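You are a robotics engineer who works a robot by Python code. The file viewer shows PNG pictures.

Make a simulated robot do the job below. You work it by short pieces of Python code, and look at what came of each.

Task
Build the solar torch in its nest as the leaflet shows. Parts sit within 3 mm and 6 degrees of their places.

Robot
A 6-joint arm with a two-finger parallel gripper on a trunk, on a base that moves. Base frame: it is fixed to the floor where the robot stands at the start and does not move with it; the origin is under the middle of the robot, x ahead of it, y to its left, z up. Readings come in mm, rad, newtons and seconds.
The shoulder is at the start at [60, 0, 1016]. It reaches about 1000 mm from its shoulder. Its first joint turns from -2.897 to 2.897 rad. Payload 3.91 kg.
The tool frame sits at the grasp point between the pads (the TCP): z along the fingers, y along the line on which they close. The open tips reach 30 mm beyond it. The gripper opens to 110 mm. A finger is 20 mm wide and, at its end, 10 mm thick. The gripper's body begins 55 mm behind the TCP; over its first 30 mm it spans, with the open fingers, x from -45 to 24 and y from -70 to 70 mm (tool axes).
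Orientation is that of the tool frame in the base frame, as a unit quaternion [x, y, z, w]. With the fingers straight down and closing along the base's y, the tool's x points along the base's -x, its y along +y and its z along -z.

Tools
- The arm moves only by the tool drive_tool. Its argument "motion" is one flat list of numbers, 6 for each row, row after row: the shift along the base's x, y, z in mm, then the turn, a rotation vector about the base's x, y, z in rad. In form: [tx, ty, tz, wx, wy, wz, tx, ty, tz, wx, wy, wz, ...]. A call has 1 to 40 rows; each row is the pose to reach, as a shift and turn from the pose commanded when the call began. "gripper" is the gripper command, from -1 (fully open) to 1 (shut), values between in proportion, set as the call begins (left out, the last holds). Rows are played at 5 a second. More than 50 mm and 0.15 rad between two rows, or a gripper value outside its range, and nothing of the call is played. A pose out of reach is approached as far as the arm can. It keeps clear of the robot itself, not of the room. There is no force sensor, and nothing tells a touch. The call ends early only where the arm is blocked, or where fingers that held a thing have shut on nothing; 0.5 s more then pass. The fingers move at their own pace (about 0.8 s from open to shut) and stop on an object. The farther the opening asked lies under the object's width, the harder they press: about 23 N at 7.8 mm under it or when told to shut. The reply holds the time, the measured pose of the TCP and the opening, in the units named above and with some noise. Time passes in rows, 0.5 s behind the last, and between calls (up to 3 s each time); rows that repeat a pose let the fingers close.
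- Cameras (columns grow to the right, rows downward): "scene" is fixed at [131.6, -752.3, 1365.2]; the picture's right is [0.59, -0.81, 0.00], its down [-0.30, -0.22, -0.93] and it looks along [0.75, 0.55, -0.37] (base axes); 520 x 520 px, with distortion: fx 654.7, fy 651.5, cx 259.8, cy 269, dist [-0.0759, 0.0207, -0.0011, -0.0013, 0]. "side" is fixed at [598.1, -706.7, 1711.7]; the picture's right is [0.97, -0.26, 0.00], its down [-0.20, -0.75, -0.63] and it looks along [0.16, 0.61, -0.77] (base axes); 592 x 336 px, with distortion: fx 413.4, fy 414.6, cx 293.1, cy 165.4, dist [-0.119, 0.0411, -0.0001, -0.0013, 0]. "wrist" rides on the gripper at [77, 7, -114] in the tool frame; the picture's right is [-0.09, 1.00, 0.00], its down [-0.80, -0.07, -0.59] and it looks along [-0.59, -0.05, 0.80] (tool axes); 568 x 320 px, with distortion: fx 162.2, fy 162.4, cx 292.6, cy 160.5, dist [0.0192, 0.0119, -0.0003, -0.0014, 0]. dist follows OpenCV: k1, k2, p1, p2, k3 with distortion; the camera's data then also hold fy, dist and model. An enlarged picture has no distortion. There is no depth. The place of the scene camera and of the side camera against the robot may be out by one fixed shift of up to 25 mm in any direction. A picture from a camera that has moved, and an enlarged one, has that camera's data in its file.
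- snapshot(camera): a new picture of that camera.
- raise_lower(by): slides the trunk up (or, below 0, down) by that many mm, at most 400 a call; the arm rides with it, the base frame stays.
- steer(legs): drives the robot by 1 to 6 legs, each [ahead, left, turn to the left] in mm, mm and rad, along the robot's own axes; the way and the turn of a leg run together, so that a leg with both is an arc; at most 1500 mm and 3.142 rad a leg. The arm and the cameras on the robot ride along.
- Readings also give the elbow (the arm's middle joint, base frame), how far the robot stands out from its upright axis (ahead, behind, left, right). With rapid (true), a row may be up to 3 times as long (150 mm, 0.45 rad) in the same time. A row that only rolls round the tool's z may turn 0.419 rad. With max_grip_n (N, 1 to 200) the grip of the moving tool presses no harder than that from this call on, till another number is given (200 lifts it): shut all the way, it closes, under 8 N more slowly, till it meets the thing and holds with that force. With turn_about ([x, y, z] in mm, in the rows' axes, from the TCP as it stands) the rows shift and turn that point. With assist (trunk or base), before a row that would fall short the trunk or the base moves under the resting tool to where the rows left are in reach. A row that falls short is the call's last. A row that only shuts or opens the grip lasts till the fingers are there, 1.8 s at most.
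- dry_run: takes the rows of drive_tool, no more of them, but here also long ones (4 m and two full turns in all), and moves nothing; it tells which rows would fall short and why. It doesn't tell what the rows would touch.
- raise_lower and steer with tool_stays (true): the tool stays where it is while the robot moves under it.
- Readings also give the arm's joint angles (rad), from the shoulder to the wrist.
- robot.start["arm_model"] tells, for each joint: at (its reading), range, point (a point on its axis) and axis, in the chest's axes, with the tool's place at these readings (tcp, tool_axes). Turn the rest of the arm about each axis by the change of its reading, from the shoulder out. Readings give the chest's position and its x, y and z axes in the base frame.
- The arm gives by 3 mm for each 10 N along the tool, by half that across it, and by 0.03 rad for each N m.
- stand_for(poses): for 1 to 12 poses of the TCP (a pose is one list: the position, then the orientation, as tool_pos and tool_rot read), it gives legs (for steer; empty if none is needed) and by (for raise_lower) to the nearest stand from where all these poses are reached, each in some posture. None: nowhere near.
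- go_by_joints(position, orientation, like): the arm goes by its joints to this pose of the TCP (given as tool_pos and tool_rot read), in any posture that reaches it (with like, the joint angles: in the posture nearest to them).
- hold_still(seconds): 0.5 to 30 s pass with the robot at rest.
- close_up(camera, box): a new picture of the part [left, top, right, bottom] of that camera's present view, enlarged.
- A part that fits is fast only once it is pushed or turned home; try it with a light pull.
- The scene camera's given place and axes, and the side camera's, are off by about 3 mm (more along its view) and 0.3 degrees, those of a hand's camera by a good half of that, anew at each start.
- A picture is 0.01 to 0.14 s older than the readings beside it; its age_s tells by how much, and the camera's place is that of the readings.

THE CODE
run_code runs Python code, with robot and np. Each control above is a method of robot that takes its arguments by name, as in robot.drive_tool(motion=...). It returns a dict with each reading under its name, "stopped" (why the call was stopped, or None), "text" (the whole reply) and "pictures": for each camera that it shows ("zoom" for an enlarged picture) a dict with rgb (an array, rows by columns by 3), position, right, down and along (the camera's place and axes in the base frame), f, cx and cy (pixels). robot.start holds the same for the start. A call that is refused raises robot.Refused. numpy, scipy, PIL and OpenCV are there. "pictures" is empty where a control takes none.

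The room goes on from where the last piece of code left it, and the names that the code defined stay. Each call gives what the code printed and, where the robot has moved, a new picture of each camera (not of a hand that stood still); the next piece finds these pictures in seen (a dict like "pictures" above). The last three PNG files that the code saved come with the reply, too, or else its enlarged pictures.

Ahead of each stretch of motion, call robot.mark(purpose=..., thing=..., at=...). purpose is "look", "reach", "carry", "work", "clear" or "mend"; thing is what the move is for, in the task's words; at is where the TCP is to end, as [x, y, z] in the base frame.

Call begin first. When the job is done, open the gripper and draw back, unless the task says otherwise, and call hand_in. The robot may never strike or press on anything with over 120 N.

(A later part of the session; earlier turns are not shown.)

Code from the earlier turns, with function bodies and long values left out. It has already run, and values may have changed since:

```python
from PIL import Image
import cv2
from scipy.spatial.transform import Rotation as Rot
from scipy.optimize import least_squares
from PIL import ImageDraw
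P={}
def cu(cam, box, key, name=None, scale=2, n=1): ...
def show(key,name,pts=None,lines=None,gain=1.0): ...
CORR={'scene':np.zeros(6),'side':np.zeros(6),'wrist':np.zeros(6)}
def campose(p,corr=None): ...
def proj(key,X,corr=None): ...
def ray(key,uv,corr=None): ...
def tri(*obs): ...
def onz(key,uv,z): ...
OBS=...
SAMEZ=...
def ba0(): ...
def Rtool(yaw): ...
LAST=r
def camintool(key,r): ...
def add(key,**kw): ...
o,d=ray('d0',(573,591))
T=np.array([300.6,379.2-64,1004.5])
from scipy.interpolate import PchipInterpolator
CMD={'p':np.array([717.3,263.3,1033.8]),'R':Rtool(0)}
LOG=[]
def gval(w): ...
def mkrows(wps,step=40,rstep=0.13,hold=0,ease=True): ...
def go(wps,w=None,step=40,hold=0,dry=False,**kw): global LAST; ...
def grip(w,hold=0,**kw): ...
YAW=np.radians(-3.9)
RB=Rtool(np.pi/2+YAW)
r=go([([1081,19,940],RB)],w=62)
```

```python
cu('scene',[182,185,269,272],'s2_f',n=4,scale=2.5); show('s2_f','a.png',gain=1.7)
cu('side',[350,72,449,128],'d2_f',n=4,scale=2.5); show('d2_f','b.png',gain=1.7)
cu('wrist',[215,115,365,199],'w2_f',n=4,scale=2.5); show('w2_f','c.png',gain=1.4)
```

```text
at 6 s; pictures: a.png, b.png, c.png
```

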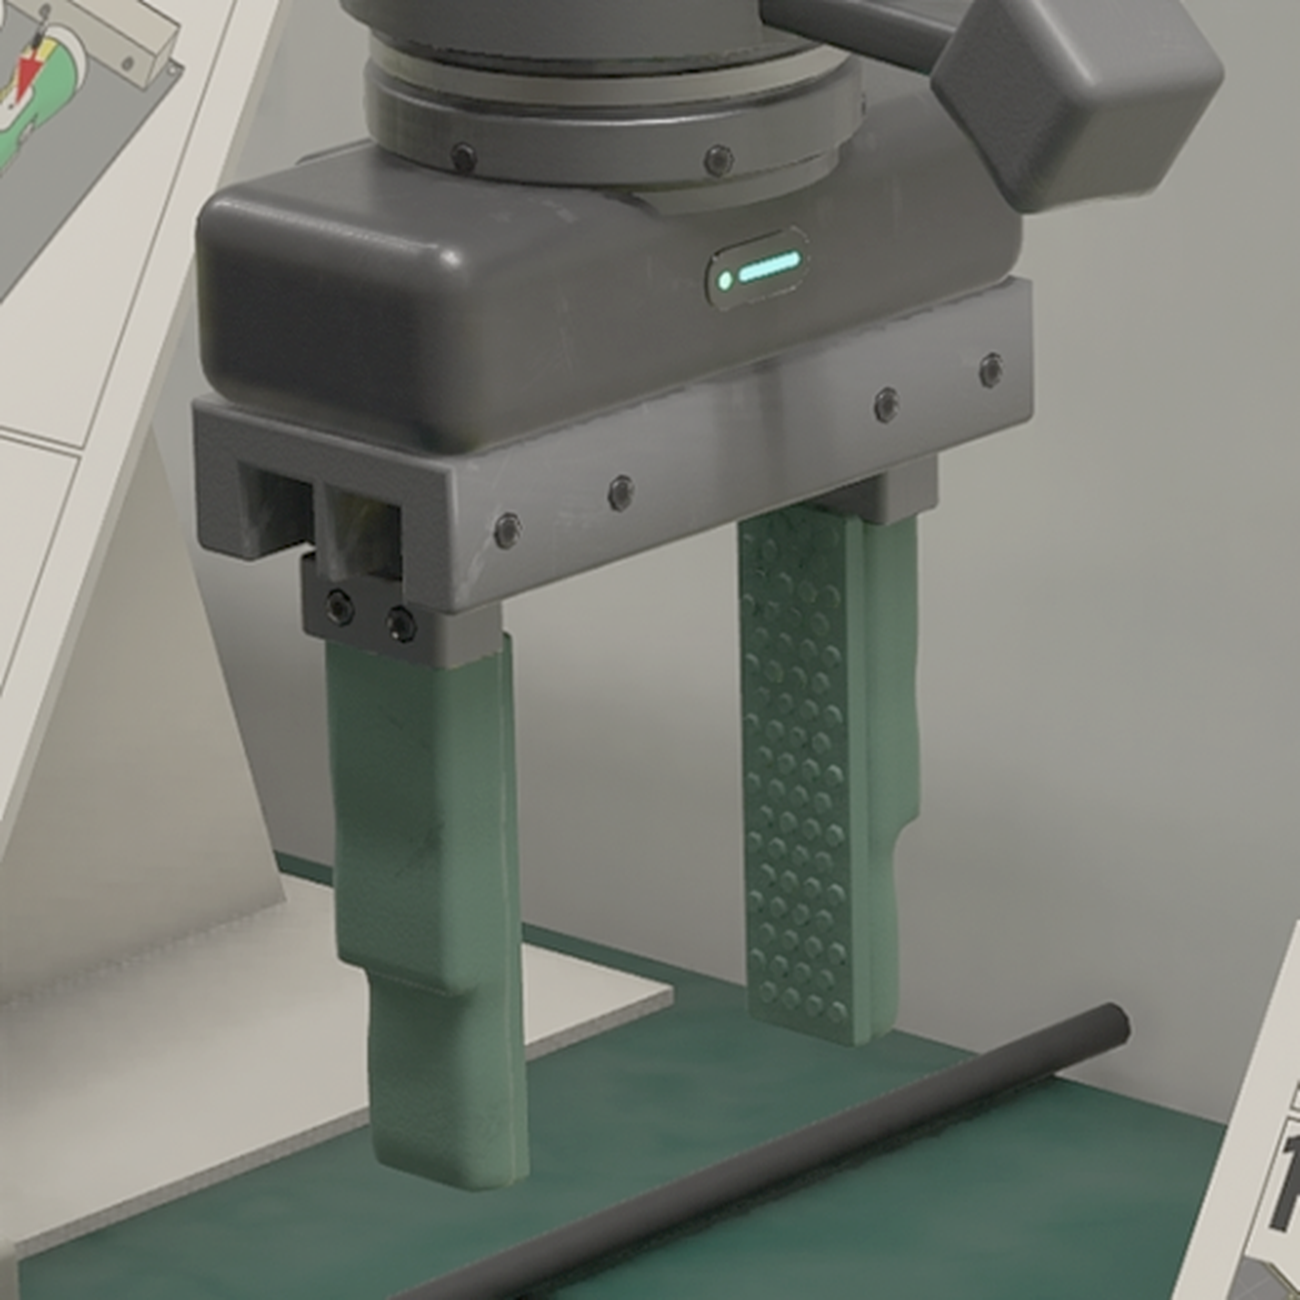

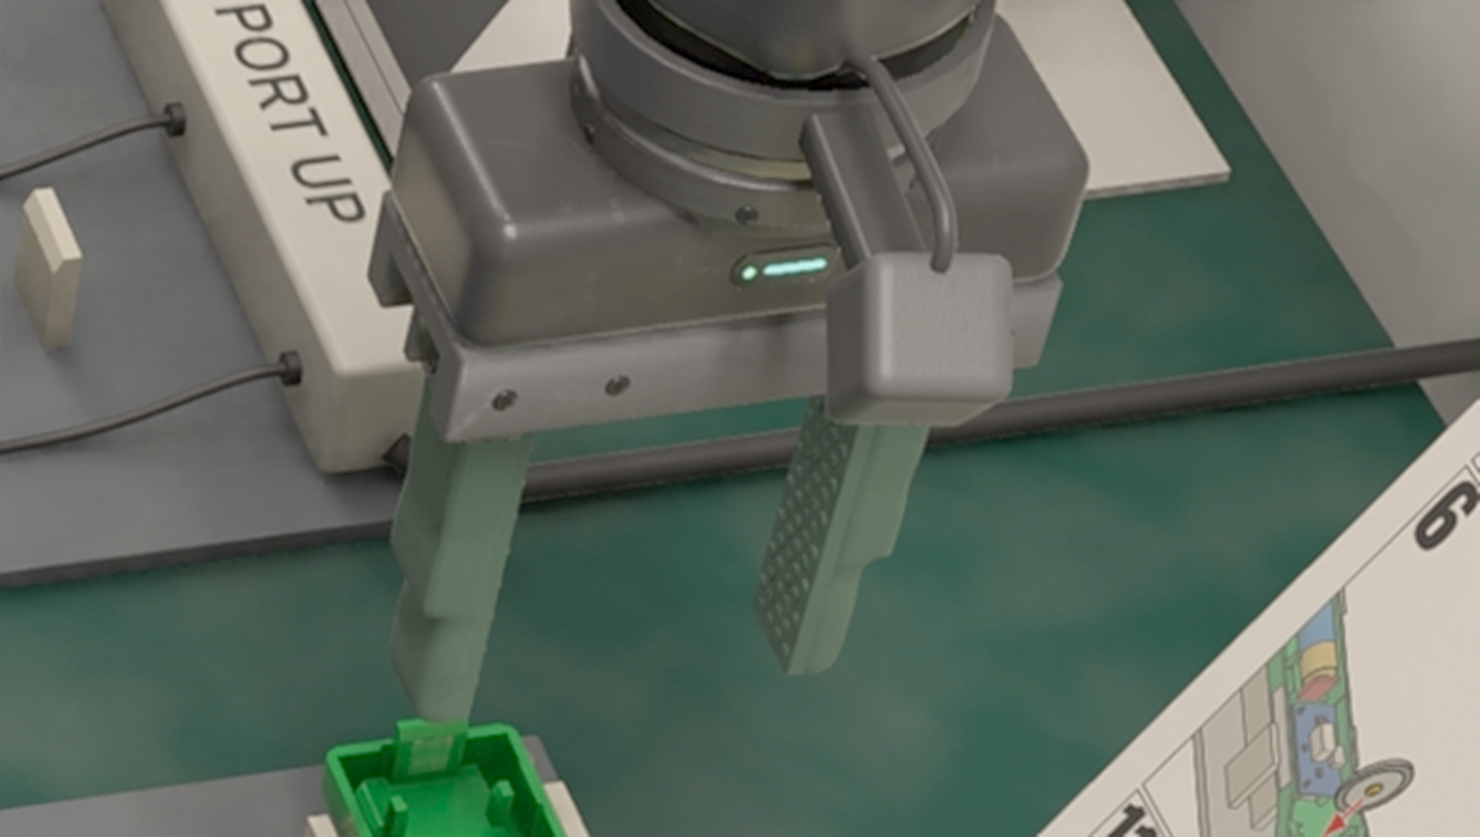

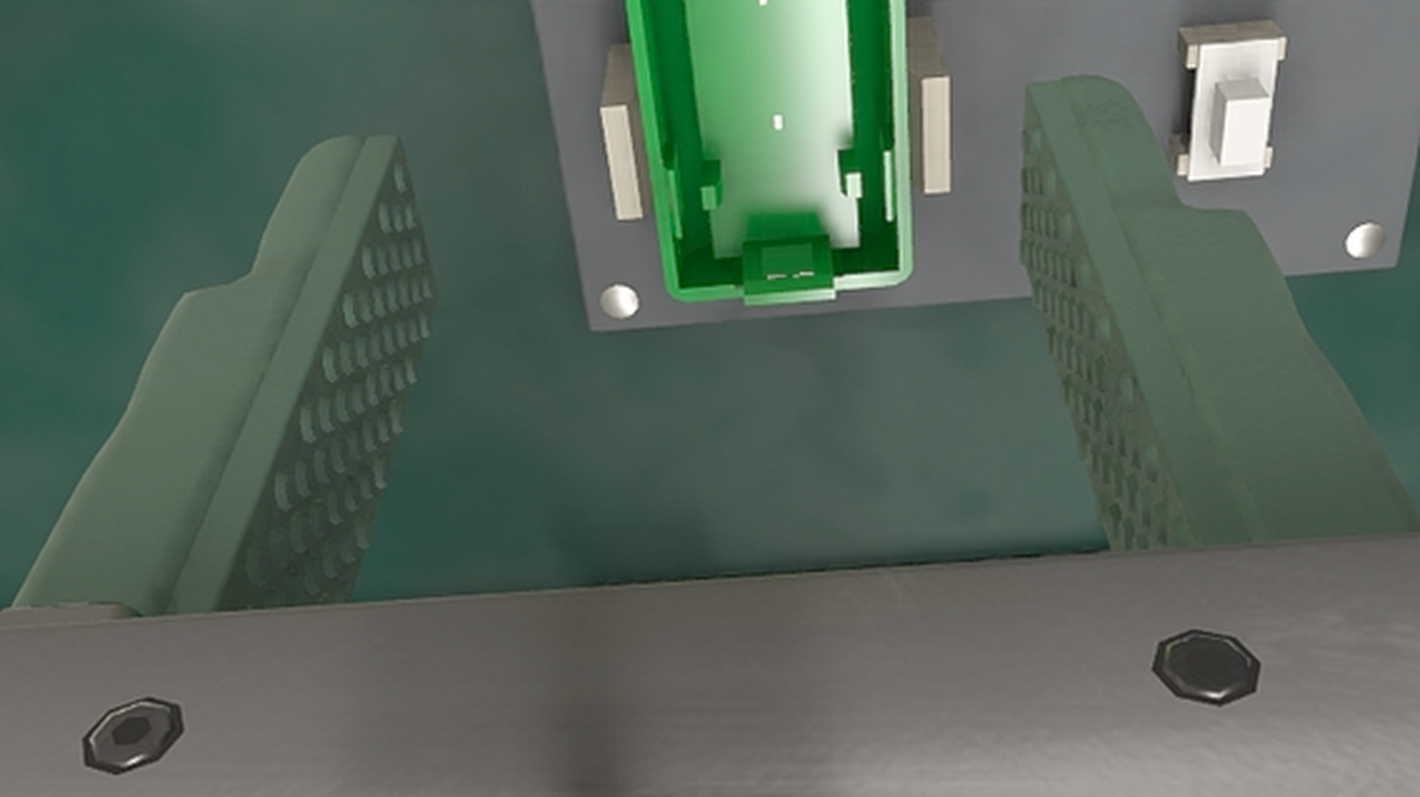

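```python
from scipy.sparse import lil_matrix
M0p=np.array([77.2,6.6,-114.2]); 
_R=np.array([[-0.0895,0.996,-0.0005],[-0.8008,-0.0723,-0.5947],[-0.5923,-0.0526,0.804]]).T; U,_,Vt=np.linalg.svd(_R); M0R=U@Vt
POSE0={}; DP={}
def newpose(i,r,p):
    Rc=np.array([p['right'],p['down'],p['along']],float).T; Rt=Rot.from_matrix(Rc@M0R.T)
    pc=np.array(p['position'])-Rt.apply(M0p)
    Rm=Rot.concatenate([Rt,Rot.from_quat(r['tool_rot'])]).mean()
    POSE0[i]=dict(p=(pc+np.array(r['tool_pos']))/2,R=Rm.as_matrix(),pc=pc,Rc=Rt,pr=np.array(r['tool_pos']),Rr=Rot.from_quat(r['tool_rot']),w=r['opening'],cmd=(CMD['p'].copy(),CMD['R']))
    DP[i]=np.zeros(6)
r1=dict(tool_pos=[717.9,263.3,1033.2],tool_rot=[0.001,1,-0.001,0],opening=110.1)
newpose(0,robot.start,P['w0']); newpose(1,r1,P['w1_nest']); newpose(2,LAST,P['w2_a'])
for k in P: P[k]['pose']=int(k[1]) if k[1].isdigit() else 0
def rv2m(v):
    return cv2.Rodrigues(np.asarray(v,float))[0]
def toolpose(i):
    return POSE0[i]['p']+DP[i][:3], rv2m(DP[i][3:])@POSE0[i]['R']
def campose(p,corr=None):
    c=CORR[p['cam']]
    if p['cam']=='wrist':
        t,R=toolpose(p['pose']); return t+R@(M0p+c[:3]), R@M0R@rv2m(c[3:])
    if '_R' not in p:
        R=np.array([p['right'],p['down'],p['along']],float).T; U,_,Vt=np.linalg.svd(R); p['_R']=U@Vt
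    return np.array(p['position'])+c[:3], p['_R']@rv2m(c[3:])
_cu=cu
CUR=2
def cu(cam,box,key,name=None,scale=2.5,n=3,gain=1.0):
    p=_cu(cam,box,key,None,scale,n); p['pose']=CUR
    if name: show(key,name,gain=gain)
    return p
TOBS={}
def addt(key,**kw):
    for k,uv in kw.items(): TOBS.setdefault(k,[]).append((key,uv))
addt('w0',gm2=(135,433),gm1=(301,422),gp1=(728,395),gp2=(913,383),dot=(575,603),fm=(315,193),fp=(754,156))
addt('w2_f',gm1=(133,735),gp1=(1206,667),fm=(398,135),fp=(1028,83))
addt('s2_f',gp2=(508,530),gp1=(621,493),gm1=(886,404),gm2=(990,370),dot=(725,280),fm=(853,1046),fmb=(750,1017),fp=(530,1178))
addt('d2_f',gp2=(504,399),gp1=(617,384),dot=(749,272),fm=(789,675),fmb=(753,612))
TP=np.array([24,-62,25,46, 24,7,-88, 9.5,30,0.0])
def toolpt(k,w,tp=None):
    tp=TP if tp is None else tp
    if k[0]=='g': return np.array([tp[0],(1 if k[1]=='p' else -1)*tp[1+int(k[2])],tp[1]])
    if k=='dot': return tp[4:7]
    return np.array([tp[7]*(-1 if len(k)>2 else 1),(w/2+tp[9])*(1 if k[1]=='p' else -1),tp[8]])
add('w2_a',minus=(463.5,466),plus=(445,313),post1=(343,50),pan1=(1069,207),pan2=(836,229),gp1=(662,546),gp2=(661,414),trayBL=(1141,602),trayBR=(281,673),gp5=(262,448),gp6=(279,579))
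add('w2_b',post1=(420,640),post2=(383,309),pan3=(912,91),pan4=(1186,59),gp3=(710,572),gp4=(708,388),gp7=(250,438),gp8=(278,616))
add('d_g',plus=(646,297),trayBL=(30,215),gp5=(749,218),gp7=(878,490))
add('s_g',pan4=(560,1131))
def ba(verbose=True,sp=0.45,sr=0.001):
    global TP
    names=[k for k in OBS if len(set((P[o[0]]['cam'],P[o[0]]['pose'] if P[o[0]]['cam']=='wrist' else 0) for o in OBS[k]))>1]
    X0=np.array([tri(*OBS[k])[0] for k in names]); ids=list(DP); n0=18+10+6*len(ids)
    keys=set(o[0] for k in names for o in OBS[k])|set(o[0] for k in TOBS for o in TOBS[k])
    idx={k:i for i,k in enumerate(names)}
    by={key:[(idx[k],uv) for k in names for kk,uv in OBS[k] if kk==key] for key in keys}
    by={key:(np.array([a for a,b in v],int),np.array([b for a,b in v],float)) for key,v in by.items() if v}
    def pj(key,cp,X):
        p=P[key]; o,R=cp[key]; q=(X-o)@R; s=p['scale']
        return (p['f']*q[...,:2]/q[...,2:3]+np.array([p['cx'],p['cy']])+0.5)*s-0.5
    def res(x,rep=False):
        global TP
        CORR['scene']=x[:6]; CORR['side']=x[6:12]; CORR['wrist']=x[12:18]; TP=x[18:28]
        for j,i in enumerate(ids): DP[i]=x[28+6*j:34+6*j]
        X=x[n0:].reshape(-1,3); cp={k:campose(P[k]) for k in keys}; r=[]
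        for key,(ii,uv) in by.items():
            e=pj(key,cp,X[ii])-uv; r.append(e.ravel())
            if rep:
                for a,b in zip(ii,e):
                    if np.linalg.norm(b)>2.5: print('  res',key,names[a],b)
        tps={i:toolpose(i) for i in ids}
        for k in TOBS:
            for key,uv in TOBS[k]:
                i=P[key]['pose']; t,R=tps[i]; e=pj(key,cp,t+R@toolpt(k,POSE0[i]['w']))-uv
                r.append(e/(2.0 if (k[0]=='f' or key[0]=='w') else 1))
                if rep and np.linalg.norm(e)>2.5: print('  tres',key,k,e)
        for g in SAMEZ:
            z=np.array([X[idx[k],2] for k in g if k in idx]); r.append((z-z.mean())/0.05)
        r+=[(x[:3]-x[6:9])/4,(x[:3]+x[6:9])/60,x[3:6]/0.005,x[9:12]/0.005,x[12:15]/1.7,x[15:18]/0.003,np.array([(TP[8]-29.8)/0.2,TP[9]/0.5])]
        for i in ids: r+=[DP[i][:3]/sp,DP[i][3:]/sr]
        return np.concatenate(r)
    x0=np.r_[CORR['scene'],CORR['side'],CORR['wrist'],TP,np.concatenate([DP[i] for i in ids]),X0.ravel()]
    s=least_squares(res,x0,x_scale='jac',loss='soft_l1',f_scale=2.0,max_nfev=30); res(s.x.copy(),verbose)
    print('rms',np.sqrt(np.mean(s.fun**2)))
    for c in CORR: print(c,CORR[c][:3],CORR[c][3:]*1000)
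    print('TP',TP)
    for i in ids[-6:]: print(i,DP[i][:3],DP[i][3:]*1000,'cam-true',POSE0[i]['pc']-toolpose(i)[0],'read-true',POSE0[i]['pr']-toolpose(i)[0],'true-cmd',toolpose(i)[0]-POSE0[i]['cmd'][0],(Rot.from_matrix(toolpose(i)[1])*POSE0[i]['cmd'][1].inv()).as_rotvec()*1000)
    return dict(zip(names,s.x[n0:].reshape(-1,3)))
SAMEZ=[['nestBL','nestFL','nestFR','nestBR'],['trayFL','trayFR','trayBL'],['gp1','gp2','gp3','gp4','gp5','gp7'],['stop1','stop2'],['rail1','rail2'],['ls1','ls2'],['np%d'%i for i in range(1,9)],['pcBL','pcFL','pcBR','pcFR'],['blk1','blk2']]
import time; t0=time.time(); W=ba(); print(time.time()-t0)
for k in W: print(k,W[k])
```

```text
res s_nest np8 [0.83 2.94]
  tres d2_f fm [-2.53 -0.25]
  tres d2_f fmb [-0.49 -4.14]
rms 0.5446602408321927
scene [14.06  1.77 -0.51] [3.47 1.17 6.58]
side [10.94  0.66 -1.81] [-2.9  -1.78 -0.9 ]
wrist [-2.02  1.46 -0.07] [-1.3   0.95  0.76]
TP [ 22.88 -64.07  25.11  45.69  24.23   6.41 -87.91   9.29  29.8    0.86]
0 [-0. -0.  0.] [ 0. -0. -0.] cam-true [ 0.09 -0.32 -0.19] read-true [-0.09  0.32  0.19] true-cmd [-780.31  360.38   94.31] [   -1.62    -0.62 -1502.35]
1 [-0.06 -0.08  0.21] [-0.01 -0.42  0.12] cam-true [-0.32  0.04  0.25] read-true [ 0.44  0.13 -0.67] true-cmd [-363.54  244.17   93.87] [   -1.16    -2.67 -1504.01]
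2 [ 0.06  0.08 -0.21] [-0.38  0.42 -0.28] cam-true [ 0.36 -0.26  0.11] read-true [-0.48  0.09  0.3 ] true-cmd [ 0.38 -0.09  2.8 ] [ 0.9  -1.02 -3.86]
5.06654691696167
nestBL [847.76 -77.54 806.04]
nestFL [ 836.72 -242.78  806.03]
nestFR [ 906.46 -247.41  806.03]
trayFL [ 935.72 -479.34  806.21]
trayFR [1074.82 -488.76  806.22]
dead1 [ 821.61 -430.4   803.71]
pad1 [1061.77 -175.02  822.34]
pad2 [1057.89 -234.83  822.47]
pcbh1 [989.61 -89.37 822.57]
pcbh2 [ 987.47 -122.23  808.66]
pcbc2 [1012.48  -87.16  823.93]
pcbc3 [1010.16 -127.27  806.87]
con1 [ 993.68 -103.35  826.69]
con2 [1001.87 -103.65  826.13]
con3 [1001.22 -115.17  821.09]
con4 [ 993.26 -114.82  821.36]
pan1 [993.12  33.27 816.5 ]
pan2 [1023.95   31.17  816.68]
pan3 [1018.3   -51.22  816.7 ]
post1 [1084.15   -5.26  831.81]
post2 [1081.65  -41.21  831.79]
minus [1077.83   51.33  829.8 ]
ls1 [ 962.92 -327.87  819.43]
ls2 [ 989.68 -329.77  819.44]
gp1 [1051.83   67.41  831.15]
gp2 [1050.43   47.26  831.12]
gp3 [1046.83   -7.25  831.15]
gp4 [1045.47  -27.5   831.11]
stop1 [868.25 -85.36 850.79]
stop2 [896.21 -87.44 850.78]
rail1 [ 861.07 -214.46  829.01]
rail2 [ 886.59 -215.92  829.02]
blk1 [ 863.37 -249.34  818.08]
blk2 [ 879.1  -250.46  818.1 ]
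nestBR [917.32 -82.17 806.04]
np1 [ 853.25 -108.88  840.69]
np2 [ 851.99 -129.02  840.7 ]
np3 [ 848.12 -183.73  840.68]
np4 [ 846.98 -203.73  840.7 ]
np5 [ 908.09 -112.79  840.7 ]
np6 [ 906.59 -132.86  840.7 ]
np7 [ 903.04 -187.4   840.69]
np8 [ 901.52 -207.29  840.72]
pcBL [841.91 -70.57 805.31]
pcFL [ 829.87 -248.98  805.32]
pcBR [924.1  -76.08 805.31]
pcFR [ 912.65 -254.48  805.31]
plus [1077.09   29.4   829.78]
trayBL [974.79 103.47 806.21]
gp5 [1104.69   43.51  831.14]
pan4 [987.59 -49.22 816.72]
gp7 [1100.03  -30.95  831.13]
at 6 s; pictures: none, as the robot has not moved
```

```python
def T(name,*obs):
    X,e=tri(*obs); W[name]=X; print(name,X,e); return X
T('padF',('s_g',(851,735)),('w2_b',(653,290))); T('padR',('s_g',(528,620)),('w2_b',(665,724)))
T('stepR',('s_g',(1398,681)),('w2_c',(348,204)),('d_g',(976,658))); T('stepL',('s_g',(1068,848)),('w2_c',(1140,103)),('d_g',(692,703)))
T('tipR',('s_g',(1466,707)),('d_g',(988,700)))
T('pin1',('s_g',(676,606)),('w2_b',(574,635))); T('pin2',('s_g',(919,692)),('w2_b',(554,295)),('w2_c',(915,754)))
T('hole1',('w2_b',(523,500)),('d_g',(697,504))); T('hole2',('w2_b',(450,508)),('d_g',(738,497))); T('hole3',('w2_b',(431,329)),('d_g',(771,570)),('s_g',(987,769)))
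T('red1',('s_g',(721,476)),('w2_a',(370,153))); T('red2',('s_g',(635,517)),('w2_a',(496,141)))
T('rpost',('s_g',(1195,789)),('w2_c',(716,316)))
T('tailp',('s_g',(262,318)),('w2_a',(425,678)))
class Fr:
    def __init__(s,o,yaw):
        s.o=np.array(o,float); s.yaw=yaw; c,n=np.cos(yaw),np.sin(yaw); s.R=np.array([[n,-c,0],[c,n,0],[0,0,1]]).T  # a (to head), b (away from robot), z
    def w(s,a,b=None,z=None): return s.o+s.R@(np.array(a,float) if b is None else np.array([a,b,z],float))
    def l(s,X): return s.R.T@(np.array(X)-s.o)
def yawof(d): return np.arctan2(d[0],-d[1])
ny=np.mean([yawof(W['pcFL']-W['pcBL']),yawof(W['pcFR']-W['pcBR']),yawof(W['nestFL']-W['nestBL']),yawof(W['nestFR']-W['nestBR']),yawof(W['trayFL']-W['trayBL'])]); print(np.degrees(ny))
c=np.mean([W['np%d'%i] for i in range(1,9)],0); N=Fr([c[0],c[1],0],ny)
for k in ['np1','np2','np3','np4','np5','np8','stop1','stop2','rail1','rail2','blk1','blk2','pcBL','pcFR']: print(k,N.l(W[k]))
def rect(key,O,e1,e2,r1,r2,ppm=10,grid=5,gain=1.0,pts=None,lines=None):
    p=P[key]; o,R=campose(p)
    u=np.arange(r1[0],r1[1],1/ppm); v=np.arange(r2[1],r2[0],-1/ppm); U,V=np.meshgrid(u,v)
    X=np.array(O)+U[...,None]*np.array(e1)+V[...,None]*np.array(e2); q=(X-o)@R
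    rgb=p['rgb'] if gain==1 else (255*(p['rgb']/255.)**(1/gain)).astype(np.uint8)
    im=cv2.remap(rgb,(p['f']*q[...,0]/q[...,2]+p['cx']).astype(np.float32),(p['f']*q[...,1]/q[...,2]+p['cy']).astype(np.float32),cv2.INTER_CUBIC)
    im=Image.fromarray(im); d=ImageDraw.Draw(im,'RGBA'); f=lambda a,b:((a-r1[0])*ppm,(r2[1]-b)*ppm)
    if grid:
        for a in np.arange(np.ceil(r1[0]/grid)*grid,r1[1],grid):
            d.line([f(a,r2[0]),f(a,r2[1])],fill=(255,255,255,60)); d.text((f(a,0)[0]+2,2),'%g'%a,fill=(255,120,255,255))
        for b in np.arange(np.ceil(r2[0]/grid)*grid,r2[1],grid):
            d.line([f(r1[0],b),f(r1[1],b)],fill=(255,255,255,60)); d.text((2,f(0,b)[1]-11),'%g'%b,fill=(255,120,255,255))
    for L in (lines or []): d.line([f(*x) for x in L],fill=(255,0,255,255))
    return im
def top(key,F,z,ra,rb,**kw): return rect(key,F.w(0,0,z),F.R[:,0],F.R[:,1],ra,rb,**kw)
def stack(ims,name,h=False):
    if h:
        o=Image.new('RGB',(sum(i.width for i in ims),max(i.height for i in ims))); x=0
        for i in ims: o.paste(i,(x,0)); x+=i.width
    else:
        o=Image.new('RGB',(max(i.width for i in ims),sum(i.height for i in ims))); y=0
        for i in ims: o.paste(i,(0,y)); y+=i.height
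    o.save(name)
m=(W['stepR']+W['stepL'])/2; gy=yawof(m-W['minus']); print('green yaw',np.degrees(gy),m)
G=Fr([m[0],m[1],0],gy); zs=m[2]
for k in ['minus','plus','post1','post2','pin1','pin2','hole1','hole2','hole3','red1','red2','padF','padR','tipR','stepR','stepL','rpost','tailp','gp1','gp2','gp3','gp4','gp5','gp7']: print(k,G.l(W[k]))
top('w2_a',G,zs,(-180,-80),(-32,32),ppm=14).save('a.png'); top('w2_c',G,zs,(-50,15),(-32,32),ppm=18).save('b.png')
stack([top('d_nest',N,850.8,(-80,-55),(-20,20),ppm=16),top('s_nest',N,850.8,(-80,-55),(-20,20),ppm=16),rect('s_nest',N.w(0,-14,0),N.R[:,0],[0,0,1],(-80,-55),(815,855),ppm=16)],'c.png',h=True)
```

```text
padF [1051.3   -38.54  835.48] [0.2, 0.2]
padR [1054.42    8.89  835.69] [0.01, 0.01]
stepR [1097.59  -78.87  835.65] [0.3, 0.24, 0.36]
stepL [1041.47  -75.34  835.85] [0.16, 0.04, 0.13]
tipR [1095.7   -88.86  835.68] [0.28, 0.28]
pin1 [1064.64   -4.01  836.99] [0.03, 0.03]
pin2 [1062.21  -39.83  836.86] [0.06, 0.06, 0.08]
hole1 [1069.08  -17.79  821.63] [0.41, 0.41]
hole2 [1078.14  -18.04  821.13] [0.01, 0.01]
hole3 [1076.87  -37.61  821.45] [0.15, 0.24, 0.1]
red1 [1082.29    3.49  844.6 ] [0.06, 0.06]
red2 [1067.75    4.38  844.59] [0.21, 0.21]
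rpost [1072.97  -69.2   829.04] [0.04, 0.04]
tailp [1087.16   75.04  844.91] [0.04, 0.04]
-3.7898292971695313
np1 [-47.62 -27.4  840.69]
np2 [-27.45 -27.33 840.7 ]
np3 [ 27.4  -27.58 840.68]
np4 [ 47.43 -27.39 840.7 ]
np5 [-47.34  27.57 840.7 ]
np8 [ 47.38  27.26 840.72]
stop1 [-72.09 -13.99 850.79]
stop2 [-71.86  14.05 850.78]
rail1 [ 57.21 -12.62 829.01]
rail2 [ 56.97  12.94 829.02]
blk1 [ 91.86  -8.02 818.08]
blk2 [ 91.93   7.75 818.1 ]
pcBL [-85.1  -41.26 805.31]
pcFR [ 93.72  41.49 805.31]
green yaw -3.699312776037108 [1069.53  -77.1   835.75]
minus [-128.7   -0.   829.8]
plus [-106.77    0.67  829.78]
post1 [-72.64   9.96 831.81]
post2 [-36.6    9.78 831.79]
pin1 [-72.63  -9.6  836.99]
pin2 [-36.72  -9.71 836.86]
hole1 [-59.16  -4.27 821.63]
hole2 [-59.5    4.78 821.13]
hole3 [-39.89   4.78 821.45]
red1 [-81.25   7.54 844.6 ]
red2 [-81.2   -7.03 844.59]
padF [-37.31 -20.68 835.48]
padR [-84.84 -20.63 835.69]
tipR [ 10.04  26.88 835.68]
stepR [ -0.05  28.12 835.65]
stepL [  0.05 -28.12 835.85]
rpost [ -8.11   2.92 829.04]
tailp [-152.97    7.78  844.91]
gp1 [-143.07  -26.99  831.15]
gp2 [-122.87  -27.08  831.12]
gp3 [-68.24 -27.16 831.15]
gp4 [-47.95 -27.21 831.11]
gp5 [-122.64   27.3   831.14]
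gp7 [-48.03  27.46 831.13]
at 6 s; pictures: a.png, b.png, c.png
```

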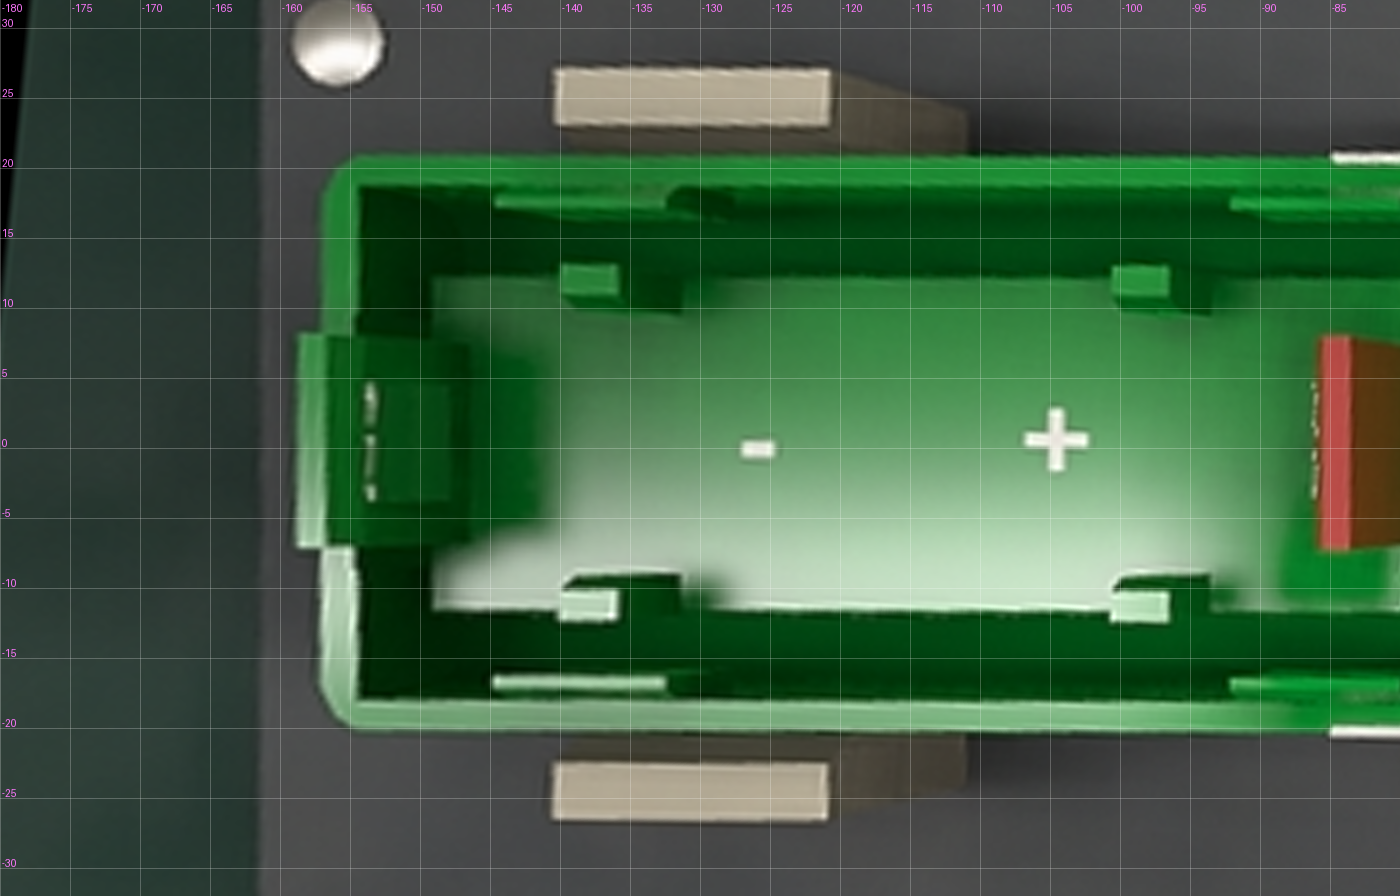

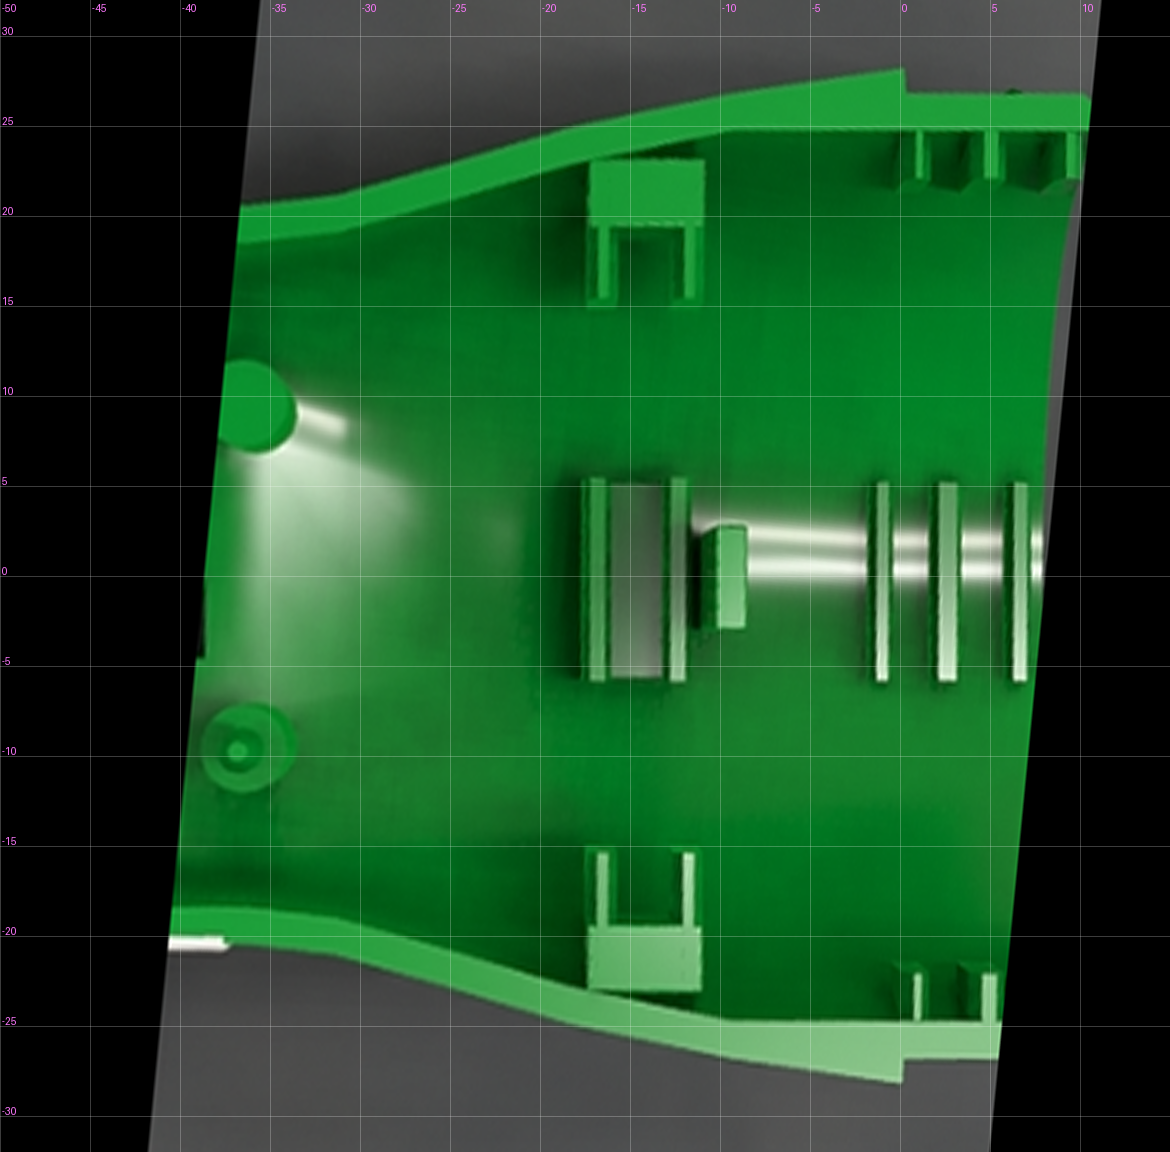

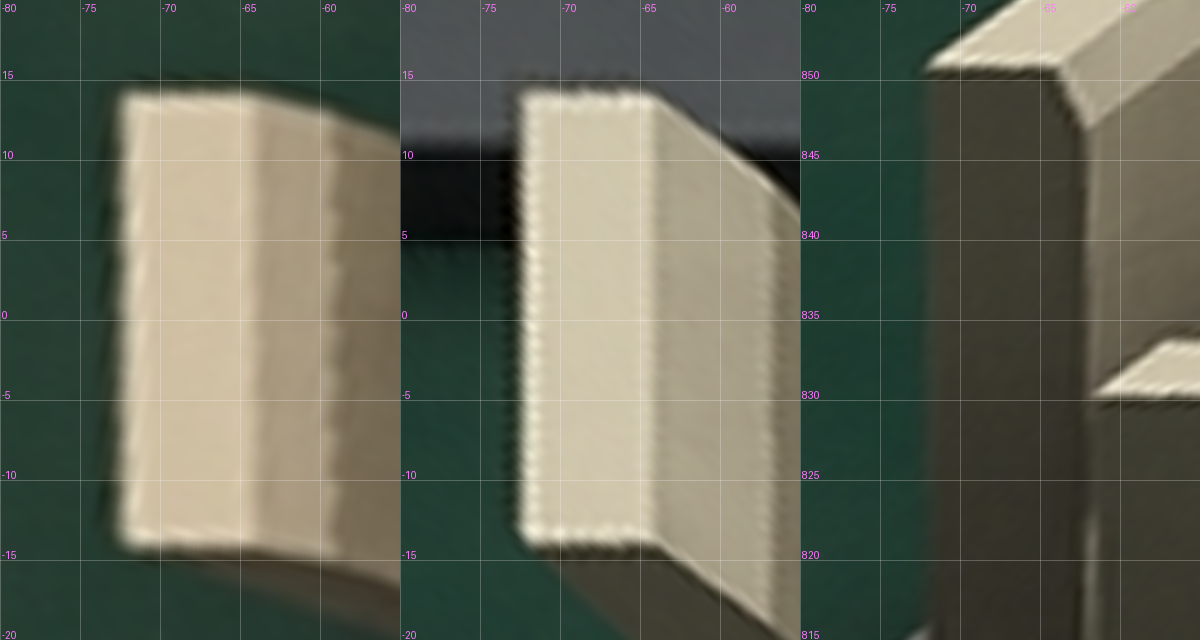

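```python
G=Fr(G.o,np.radians(-3.83))
OFF={'p':toolpose(2)[0]-CMD['p'],'r':(Rot.from_matrix(toolpose(2)[1])*CMD['R'].inv())}
def gt(wps,**kw):
    return go([(np.array(w[0],float)-OFF['p'],None if w[1] is None else OFF['r'].inv()*w[1])+tuple(w[2:]) for w in wps],**kw)
def RBy(yaw): return Rtool(np.pi/2+yaw)
def here():
    global CUR
    CUR=max(POSE0)+1; p=robot.snapshot(camera='wrist')['pictures']['wrist']; newpose(CUR,LAST,p)
    print('pose',CUR,POSE0[CUR]['pc'],POSE0[CUR]['pr'],'aim',CMD['p']+OFF['p'])
FULL={c:dict(seen[c],cam=c,scale=1,pose=0) for c in ['scene','side','wrist']}
def fullpx(cam,X):
    p=FULL[cam]; p['pose']=CUR; o,R=campose(p); q=R.T@(np.array(X)-o)
    K=np.array([[p['f'],0,p['cx']],[0,p['fy'],p['cy']],[0,0,1.]])
    return cv2.projectPoints(q.reshape(1,3),np.zeros(3),np.zeros(3),K,np.array(p['dist'],float))[0].ravel()
def look(cam,X,tag='',zoom=6,name=None,gain=1.0,n=3,scale=2.5):
    Wd,H={'scene':(520,520),'side':(592,336),'wrist':(568,320)}[cam]; u,v=fullpx(cam,X); w=int(np.ceil(Wd/zoom)); h=int(round(w*H/Wd))
    l=int(np.clip(u-w/2,0,Wd-w)); t=int(np.clip(v-h/2,0,H-h)); key={'scene':'s','side':'d','wrist':'w'}[cam]+str(CUR)+tag
    cu(cam,[l,t,l+w,t+h],key,name,n=n,gain=gain,scale=scale); return key
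robot.mark(purpose='reach',thing='green lower shell',at=G.w(-97,0,854.7).tolist())
r=gt([(G.w(-97,0,854.7),RBy(G.yaw))],step=22)
```

```text
stopped None cmd [1075.63   19.77  851.9 ] pos [1076.6, 19.2, 855.4] dR [0.0023, -0.0025, 0.0008] open 61.7 t 7.7
at 8 s; pictures: scene, wrist, side
```

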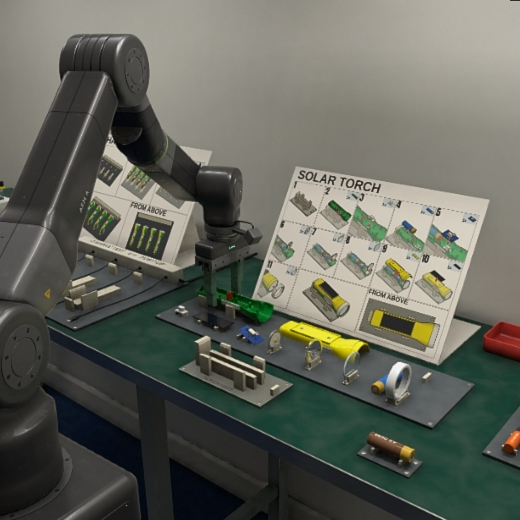

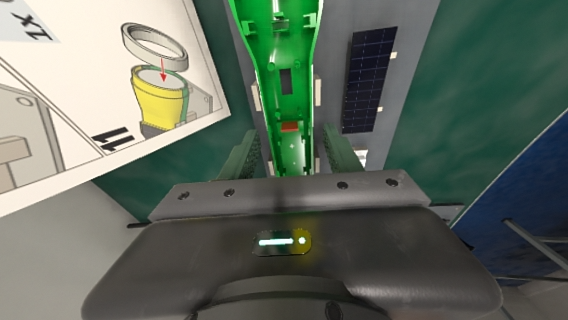

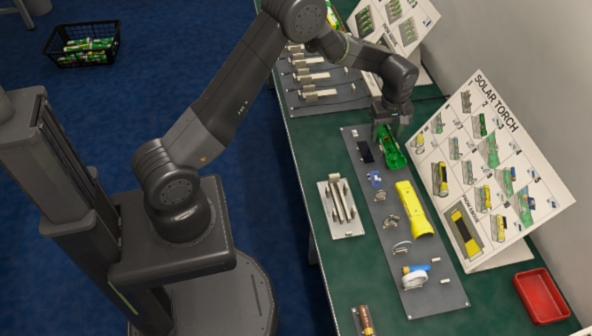

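```python
here()
cu('wrist',[225,55,405,156],'w3_a','a.png'); cu('wrist',[225,0,405,101],'w3_b','b.png'); cu('wrist',[230,0,330,56],'w3_c')
look('scene',G.w(-97,0,882),name='c.png',gain=1.6); look('side',G.w(-97,0,900))
```

```text
pose 3 [1076.97   19.11  855.14] [1076.6   19.2  855.4] aim [1076.01   19.68  854.7 ]
at 8 s; pictures: a.png, b.png, c.png
```

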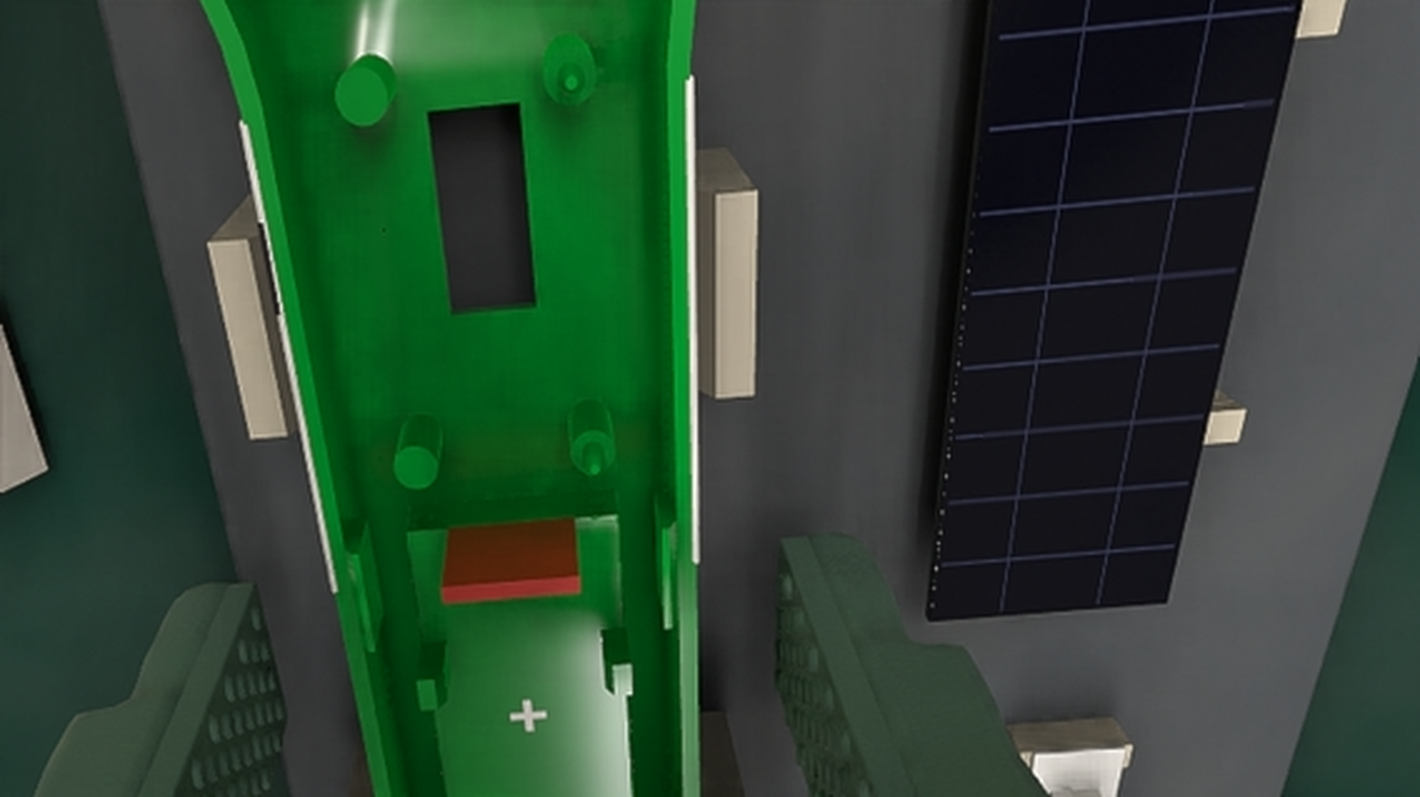

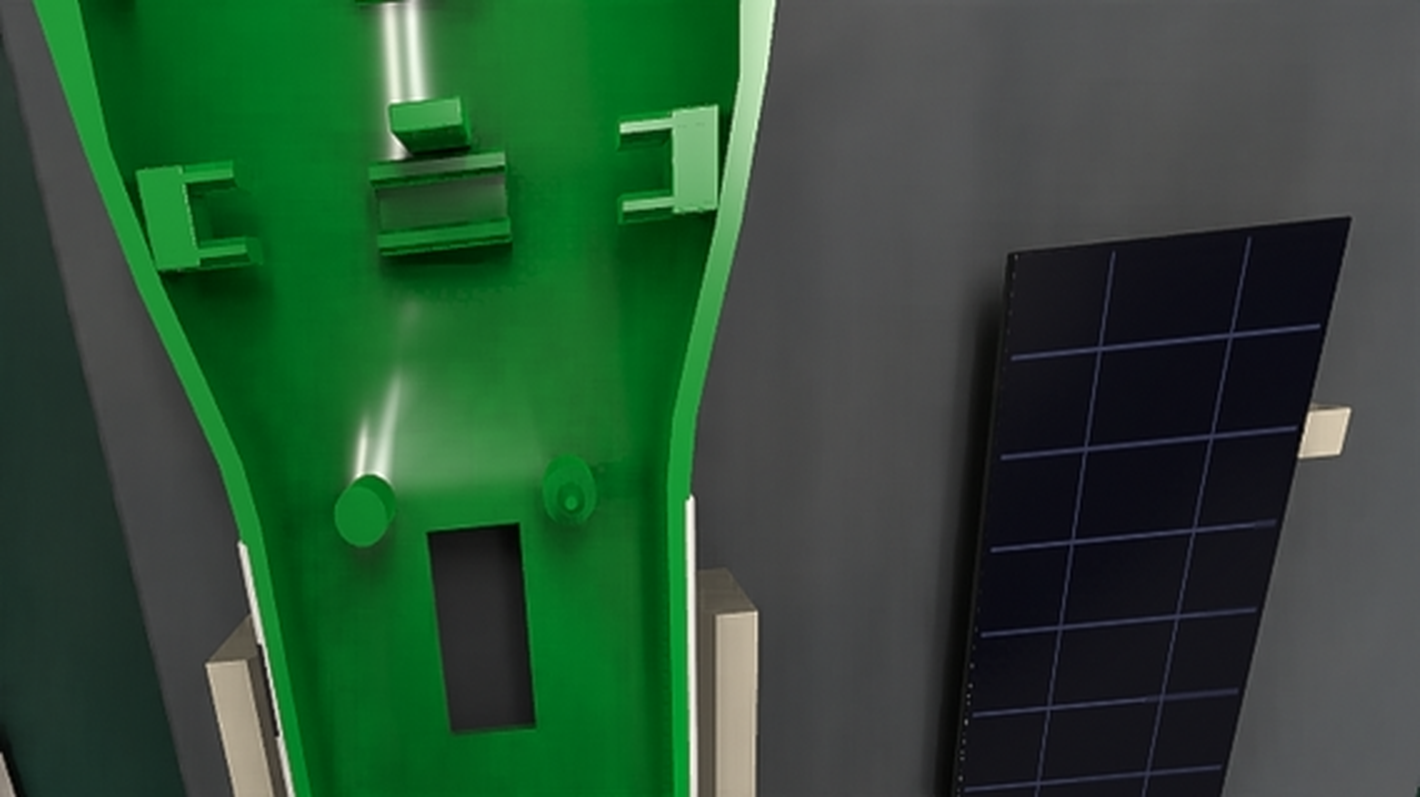

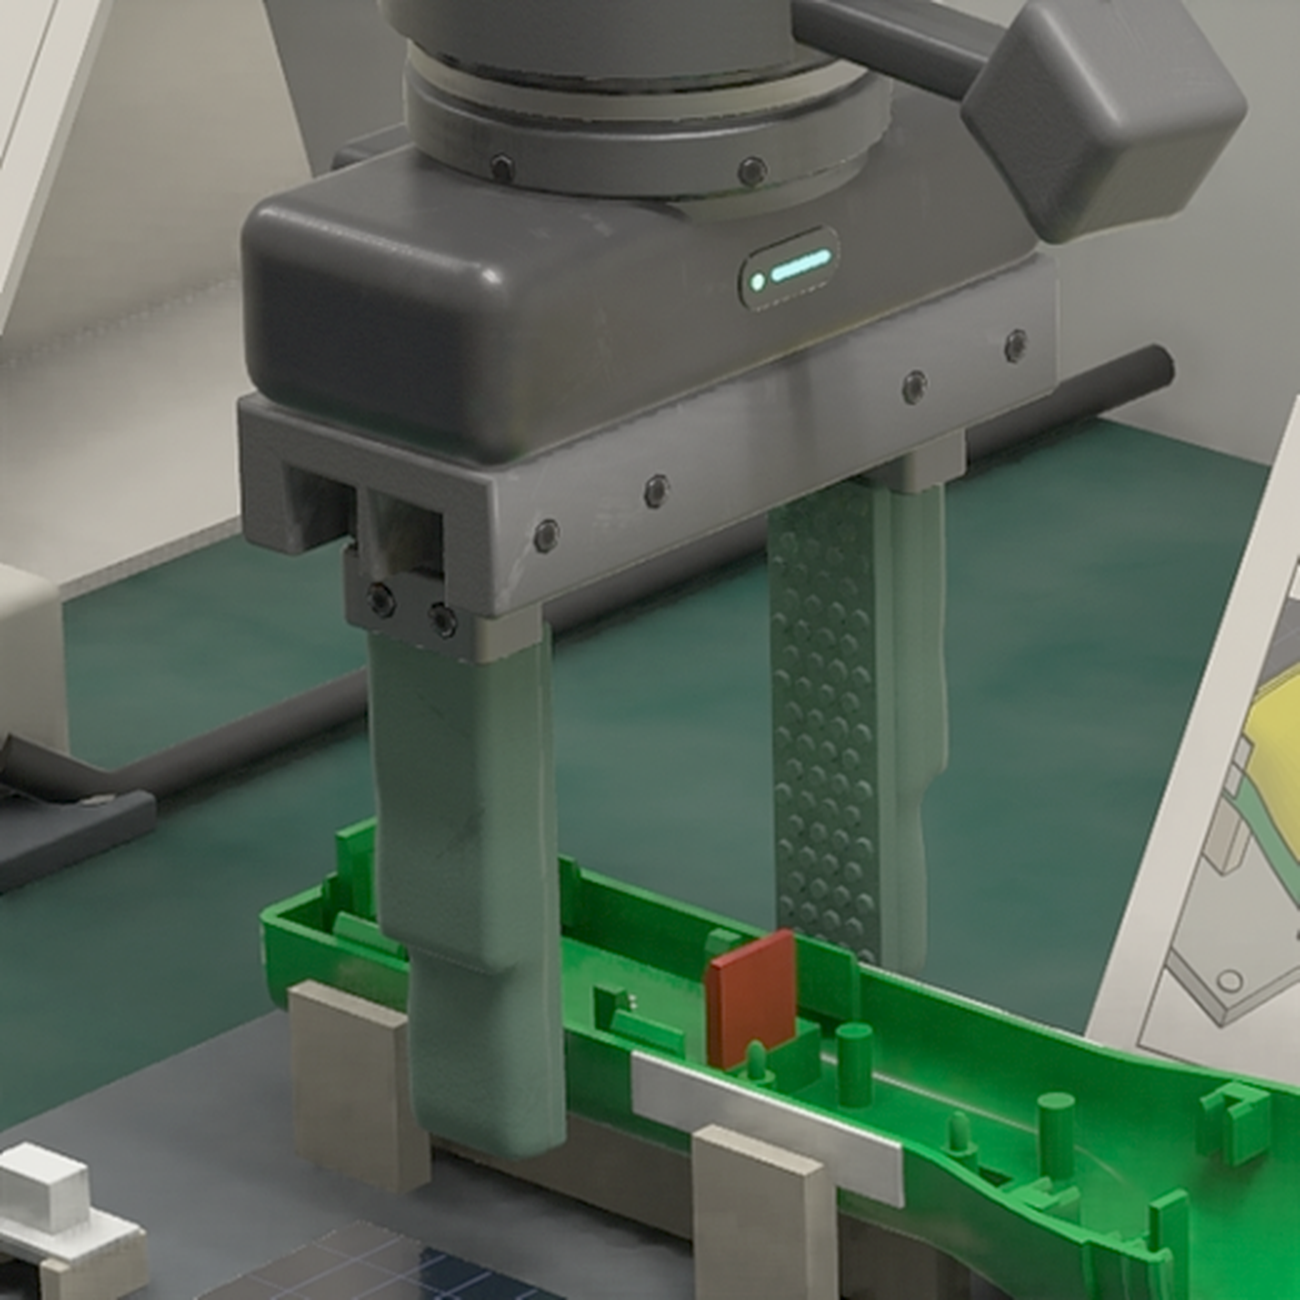

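```python
add('w3_a',plus=(528,715),post1=(416,467),post2=(362,95),pan1=(1167,602),pan2=(930,621),gp3=(754,396),gp4=(757,190),gp7=(208,242),gp8=(251,439))
add('w3_b',pan3=(1008,253),pan4=(1353,216),gp4=(758,610),gp7=(207,662),chL=(718,106),chR=(135,169))
add('w2_c',chL=(1072,318),chR=(447,393),post2=(675,772))
addt('s3',gp2=(546,536),gp1=(657,490),gm1=(915,386),gm2=(1016,346),dot=(757,282),fp=(566,1140))
def tpatch(key,k,h,ppm=8):
    i=P[key]['pose']; t,R=toolpose(i); c=t+R@toolpt(k,0)
    return np.array(rect(key,c,R[:,1],-R[:,2],(-h,h),(-h,h),ppm=ppm,grid=0).convert('L')).astype(np.float32),c,R
TT={'scene':{'g':tpatch('s3','gp1',4)[0],'d':tpatch('s3','dot',4)[0]},'side':{'g':tpatch('d2_f','gp1',4)[0],'d':tpatch('d2_f','dot',4)[0]}}
def subpix(m):
    j,i=np.unravel_index(m.argmax(),m.shape); s=m[j,i]
    if not(0<j<m.shape[0]-1 and 0<i<m.shape[1]-1): return i,j,0
    f=lambda a,b,c:0.5*(a-c)/(a-2*b+c)
    return i+f(*m[j,i-1:i+2]),j+f(*m[j-1:j+2,i]),s
def findscrews(key,thr=0.75):
    out=[]
    for k in ['gp2','gp1','gm1','gm2','dot']:
        im,c,R=tpatch(key,k,7); m=cv2.matchTemplate(im,TT[P[key]['cam']][k[0]],cv2.TM_CCOEFF_NORMED); i,j,s=subpix(m)
        du,dv=(i-24)/8,(j-24)/8
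        if s>thr and im.min()>0:
            addt(key,**{k:tuple(proj(key,c+R[:,1]*du+R[:,2]*dv))}); out.append((k,round(du,2),round(dv,2),round(float(s),2)))
    print(key,[(a,float(b),float(c),d) for a,b,c,d in out])
findscrews('d3')
W.update(ba())
for k in ['np1','np8','minus','post2','gp4','chL','chR']: print(k,N.l(W[k]),G.l(W[k]))
print(G.l(toolpose(3)[0]))
```

```text
d3 [('gp2', 0.68, -0.72, 0.97), ('gp1', 0.61, -0.73, 0.99), ('dot', 0.58, -0.63, 0.98)]
  res w2_c post2 [-0.29  2.85]
  res s_nest np8 [0.84 2.98]
  res s_g gp4 [-2.31 -1.26]
  res w3_b pan3 [3.92 0.65]
  tres d2_f fm [-2.48 -0.45]
  tres d2_f fmb [-0.4  -4.25]
rms 0.6138769885866322
scene [14.05  0.36 -1.08] [4.05 0.51 6.11]
side [10.85 -0.43 -1.83] [-2.57 -1.76 -1.83]
wrist [-2.01  1.47 -0.08] [-1.27  0.88  0.56]
TP [ 22.84 -64.03  25.13  45.76  24.09   6.4  -87.81   9.29  29.8    0.85]
0 [-0.  0. -0.] [-0. -0. -0.] cam-true [ 0.09 -0.32 -0.19] read-true [-0.09  0.32  0.19] true-cmd [-780.31  360.38   94.31] [   -1.62    -0.62 -1502.35]
1 [-0.12 -0.11  0.13] [ 0.06 -0.32  0.41] cam-true [-0.26  0.07  0.33] read-true [ 0.5   0.15 -0.59] true-cmd [-363.6   244.15   93.79] [   -1.17    -2.53 -1503.71]
2 [ 0.34 -0.03 -0.31] [-0.12  0.2   0.42] cam-true [ 0.09 -0.14  0.21] read-true [-0.76  0.2   0.4 ] true-cmd [ 0.66 -0.2   2.7 ] [ 1.17 -1.25 -3.16]
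3 [-0.2   0.14  0.16] [-0.17  0.47 -1.41] cam-true [ 0.38 -0.19 -0.29] read-true [ 0.02 -0.09 -0.03] true-cmd [ 0.96 -0.47  3.53] [ 1.71 -1.23 -0.59]
np1 [-47.29 -27.13 840.34] [  46.49 -213.4   840.34]
np8 [ 47.76  27.62 840.37] [ 141.5  -158.58  840.37]
minus [-222.3   186.4   829.57] [-128.67    0.01  829.57]
post2 [-130.09  196.38  831.59] [-36.47  10.05 831.59]
gp4 [-141.58  159.36  830.85] [-47.94 -26.97 830.85]
chL [-104.52  163.53  834.57] [-10.88 -22.78 834.57]
chR [-104.46  209.73  836.16] [-10.85  23.42 836.16]
[-96.65   0.6  855.43]
at 8 s; pictures: none, as the robot has not moved
```

```python
def updN():
    global N
    ny=np.mean([yawof(W['pcFL']-W['pcBL']),yawof(W['pcFR']-W['pcBR']),yawof(W['nestFL']-W['nestBL']),yawof(W['nestFR']-W['nestBR']),yawof(W['trayFL']-W['trayBL'])])
    c=np.mean([W['np%d'%i] for i in range(1,9)],0); N=Fr([c[0],c[1],0],ny); print('N',c,np.degrees(ny))
updN()
def updOFF(i=None):
    i=CUR if i is None else i
    OFF['p']=toolpose(i)[0]-POSE0[i]['cmd'][0]; OFF['r']=Rot.from_matrix(toolpose(i)[1])*POSE0[i]['cmd'][1].inv(); print('OFF',OFF['p'],OFF['r'].as_rotvec()*1000)
updOFF()
r=grip(0)
print(r['opening'])
if 35<r['opening']<44:
    p0=toolpose(3)[0]
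    robot.mark(purpose='carry',thing='green lower shell',at=N.w(-1.4,0,865).tolist())
    r=gt([(p0+[0,0,25],None,14),(p0+[-25,-20,58],None,30),(N.w(-8,25,915),RBy(N.yaw),40),(N.w(-0.9,0,892),None,16)])
```

```text
N [ 877.74 -158.59  840.35] -3.7564090651391067
OFF [ 0.96 -0.47  3.53] [ 1.71 -1.23 -0.59]
stopped None cmd [1075.63   19.77  851.9 ] pos [1076.5, 19.6, 855.9] dR [-0.0018, 0.0019, 0.0008] open 39.6 t 8.9
39.6
stopped None cmd [ 876.84 -157.22  888.47] pos [876.2, -159.1, 888.9] dR [0.0018, 0.0016, 0.0028] open 39.6 t 12.2
at 12 s; pictures: scene, wrist, side
```

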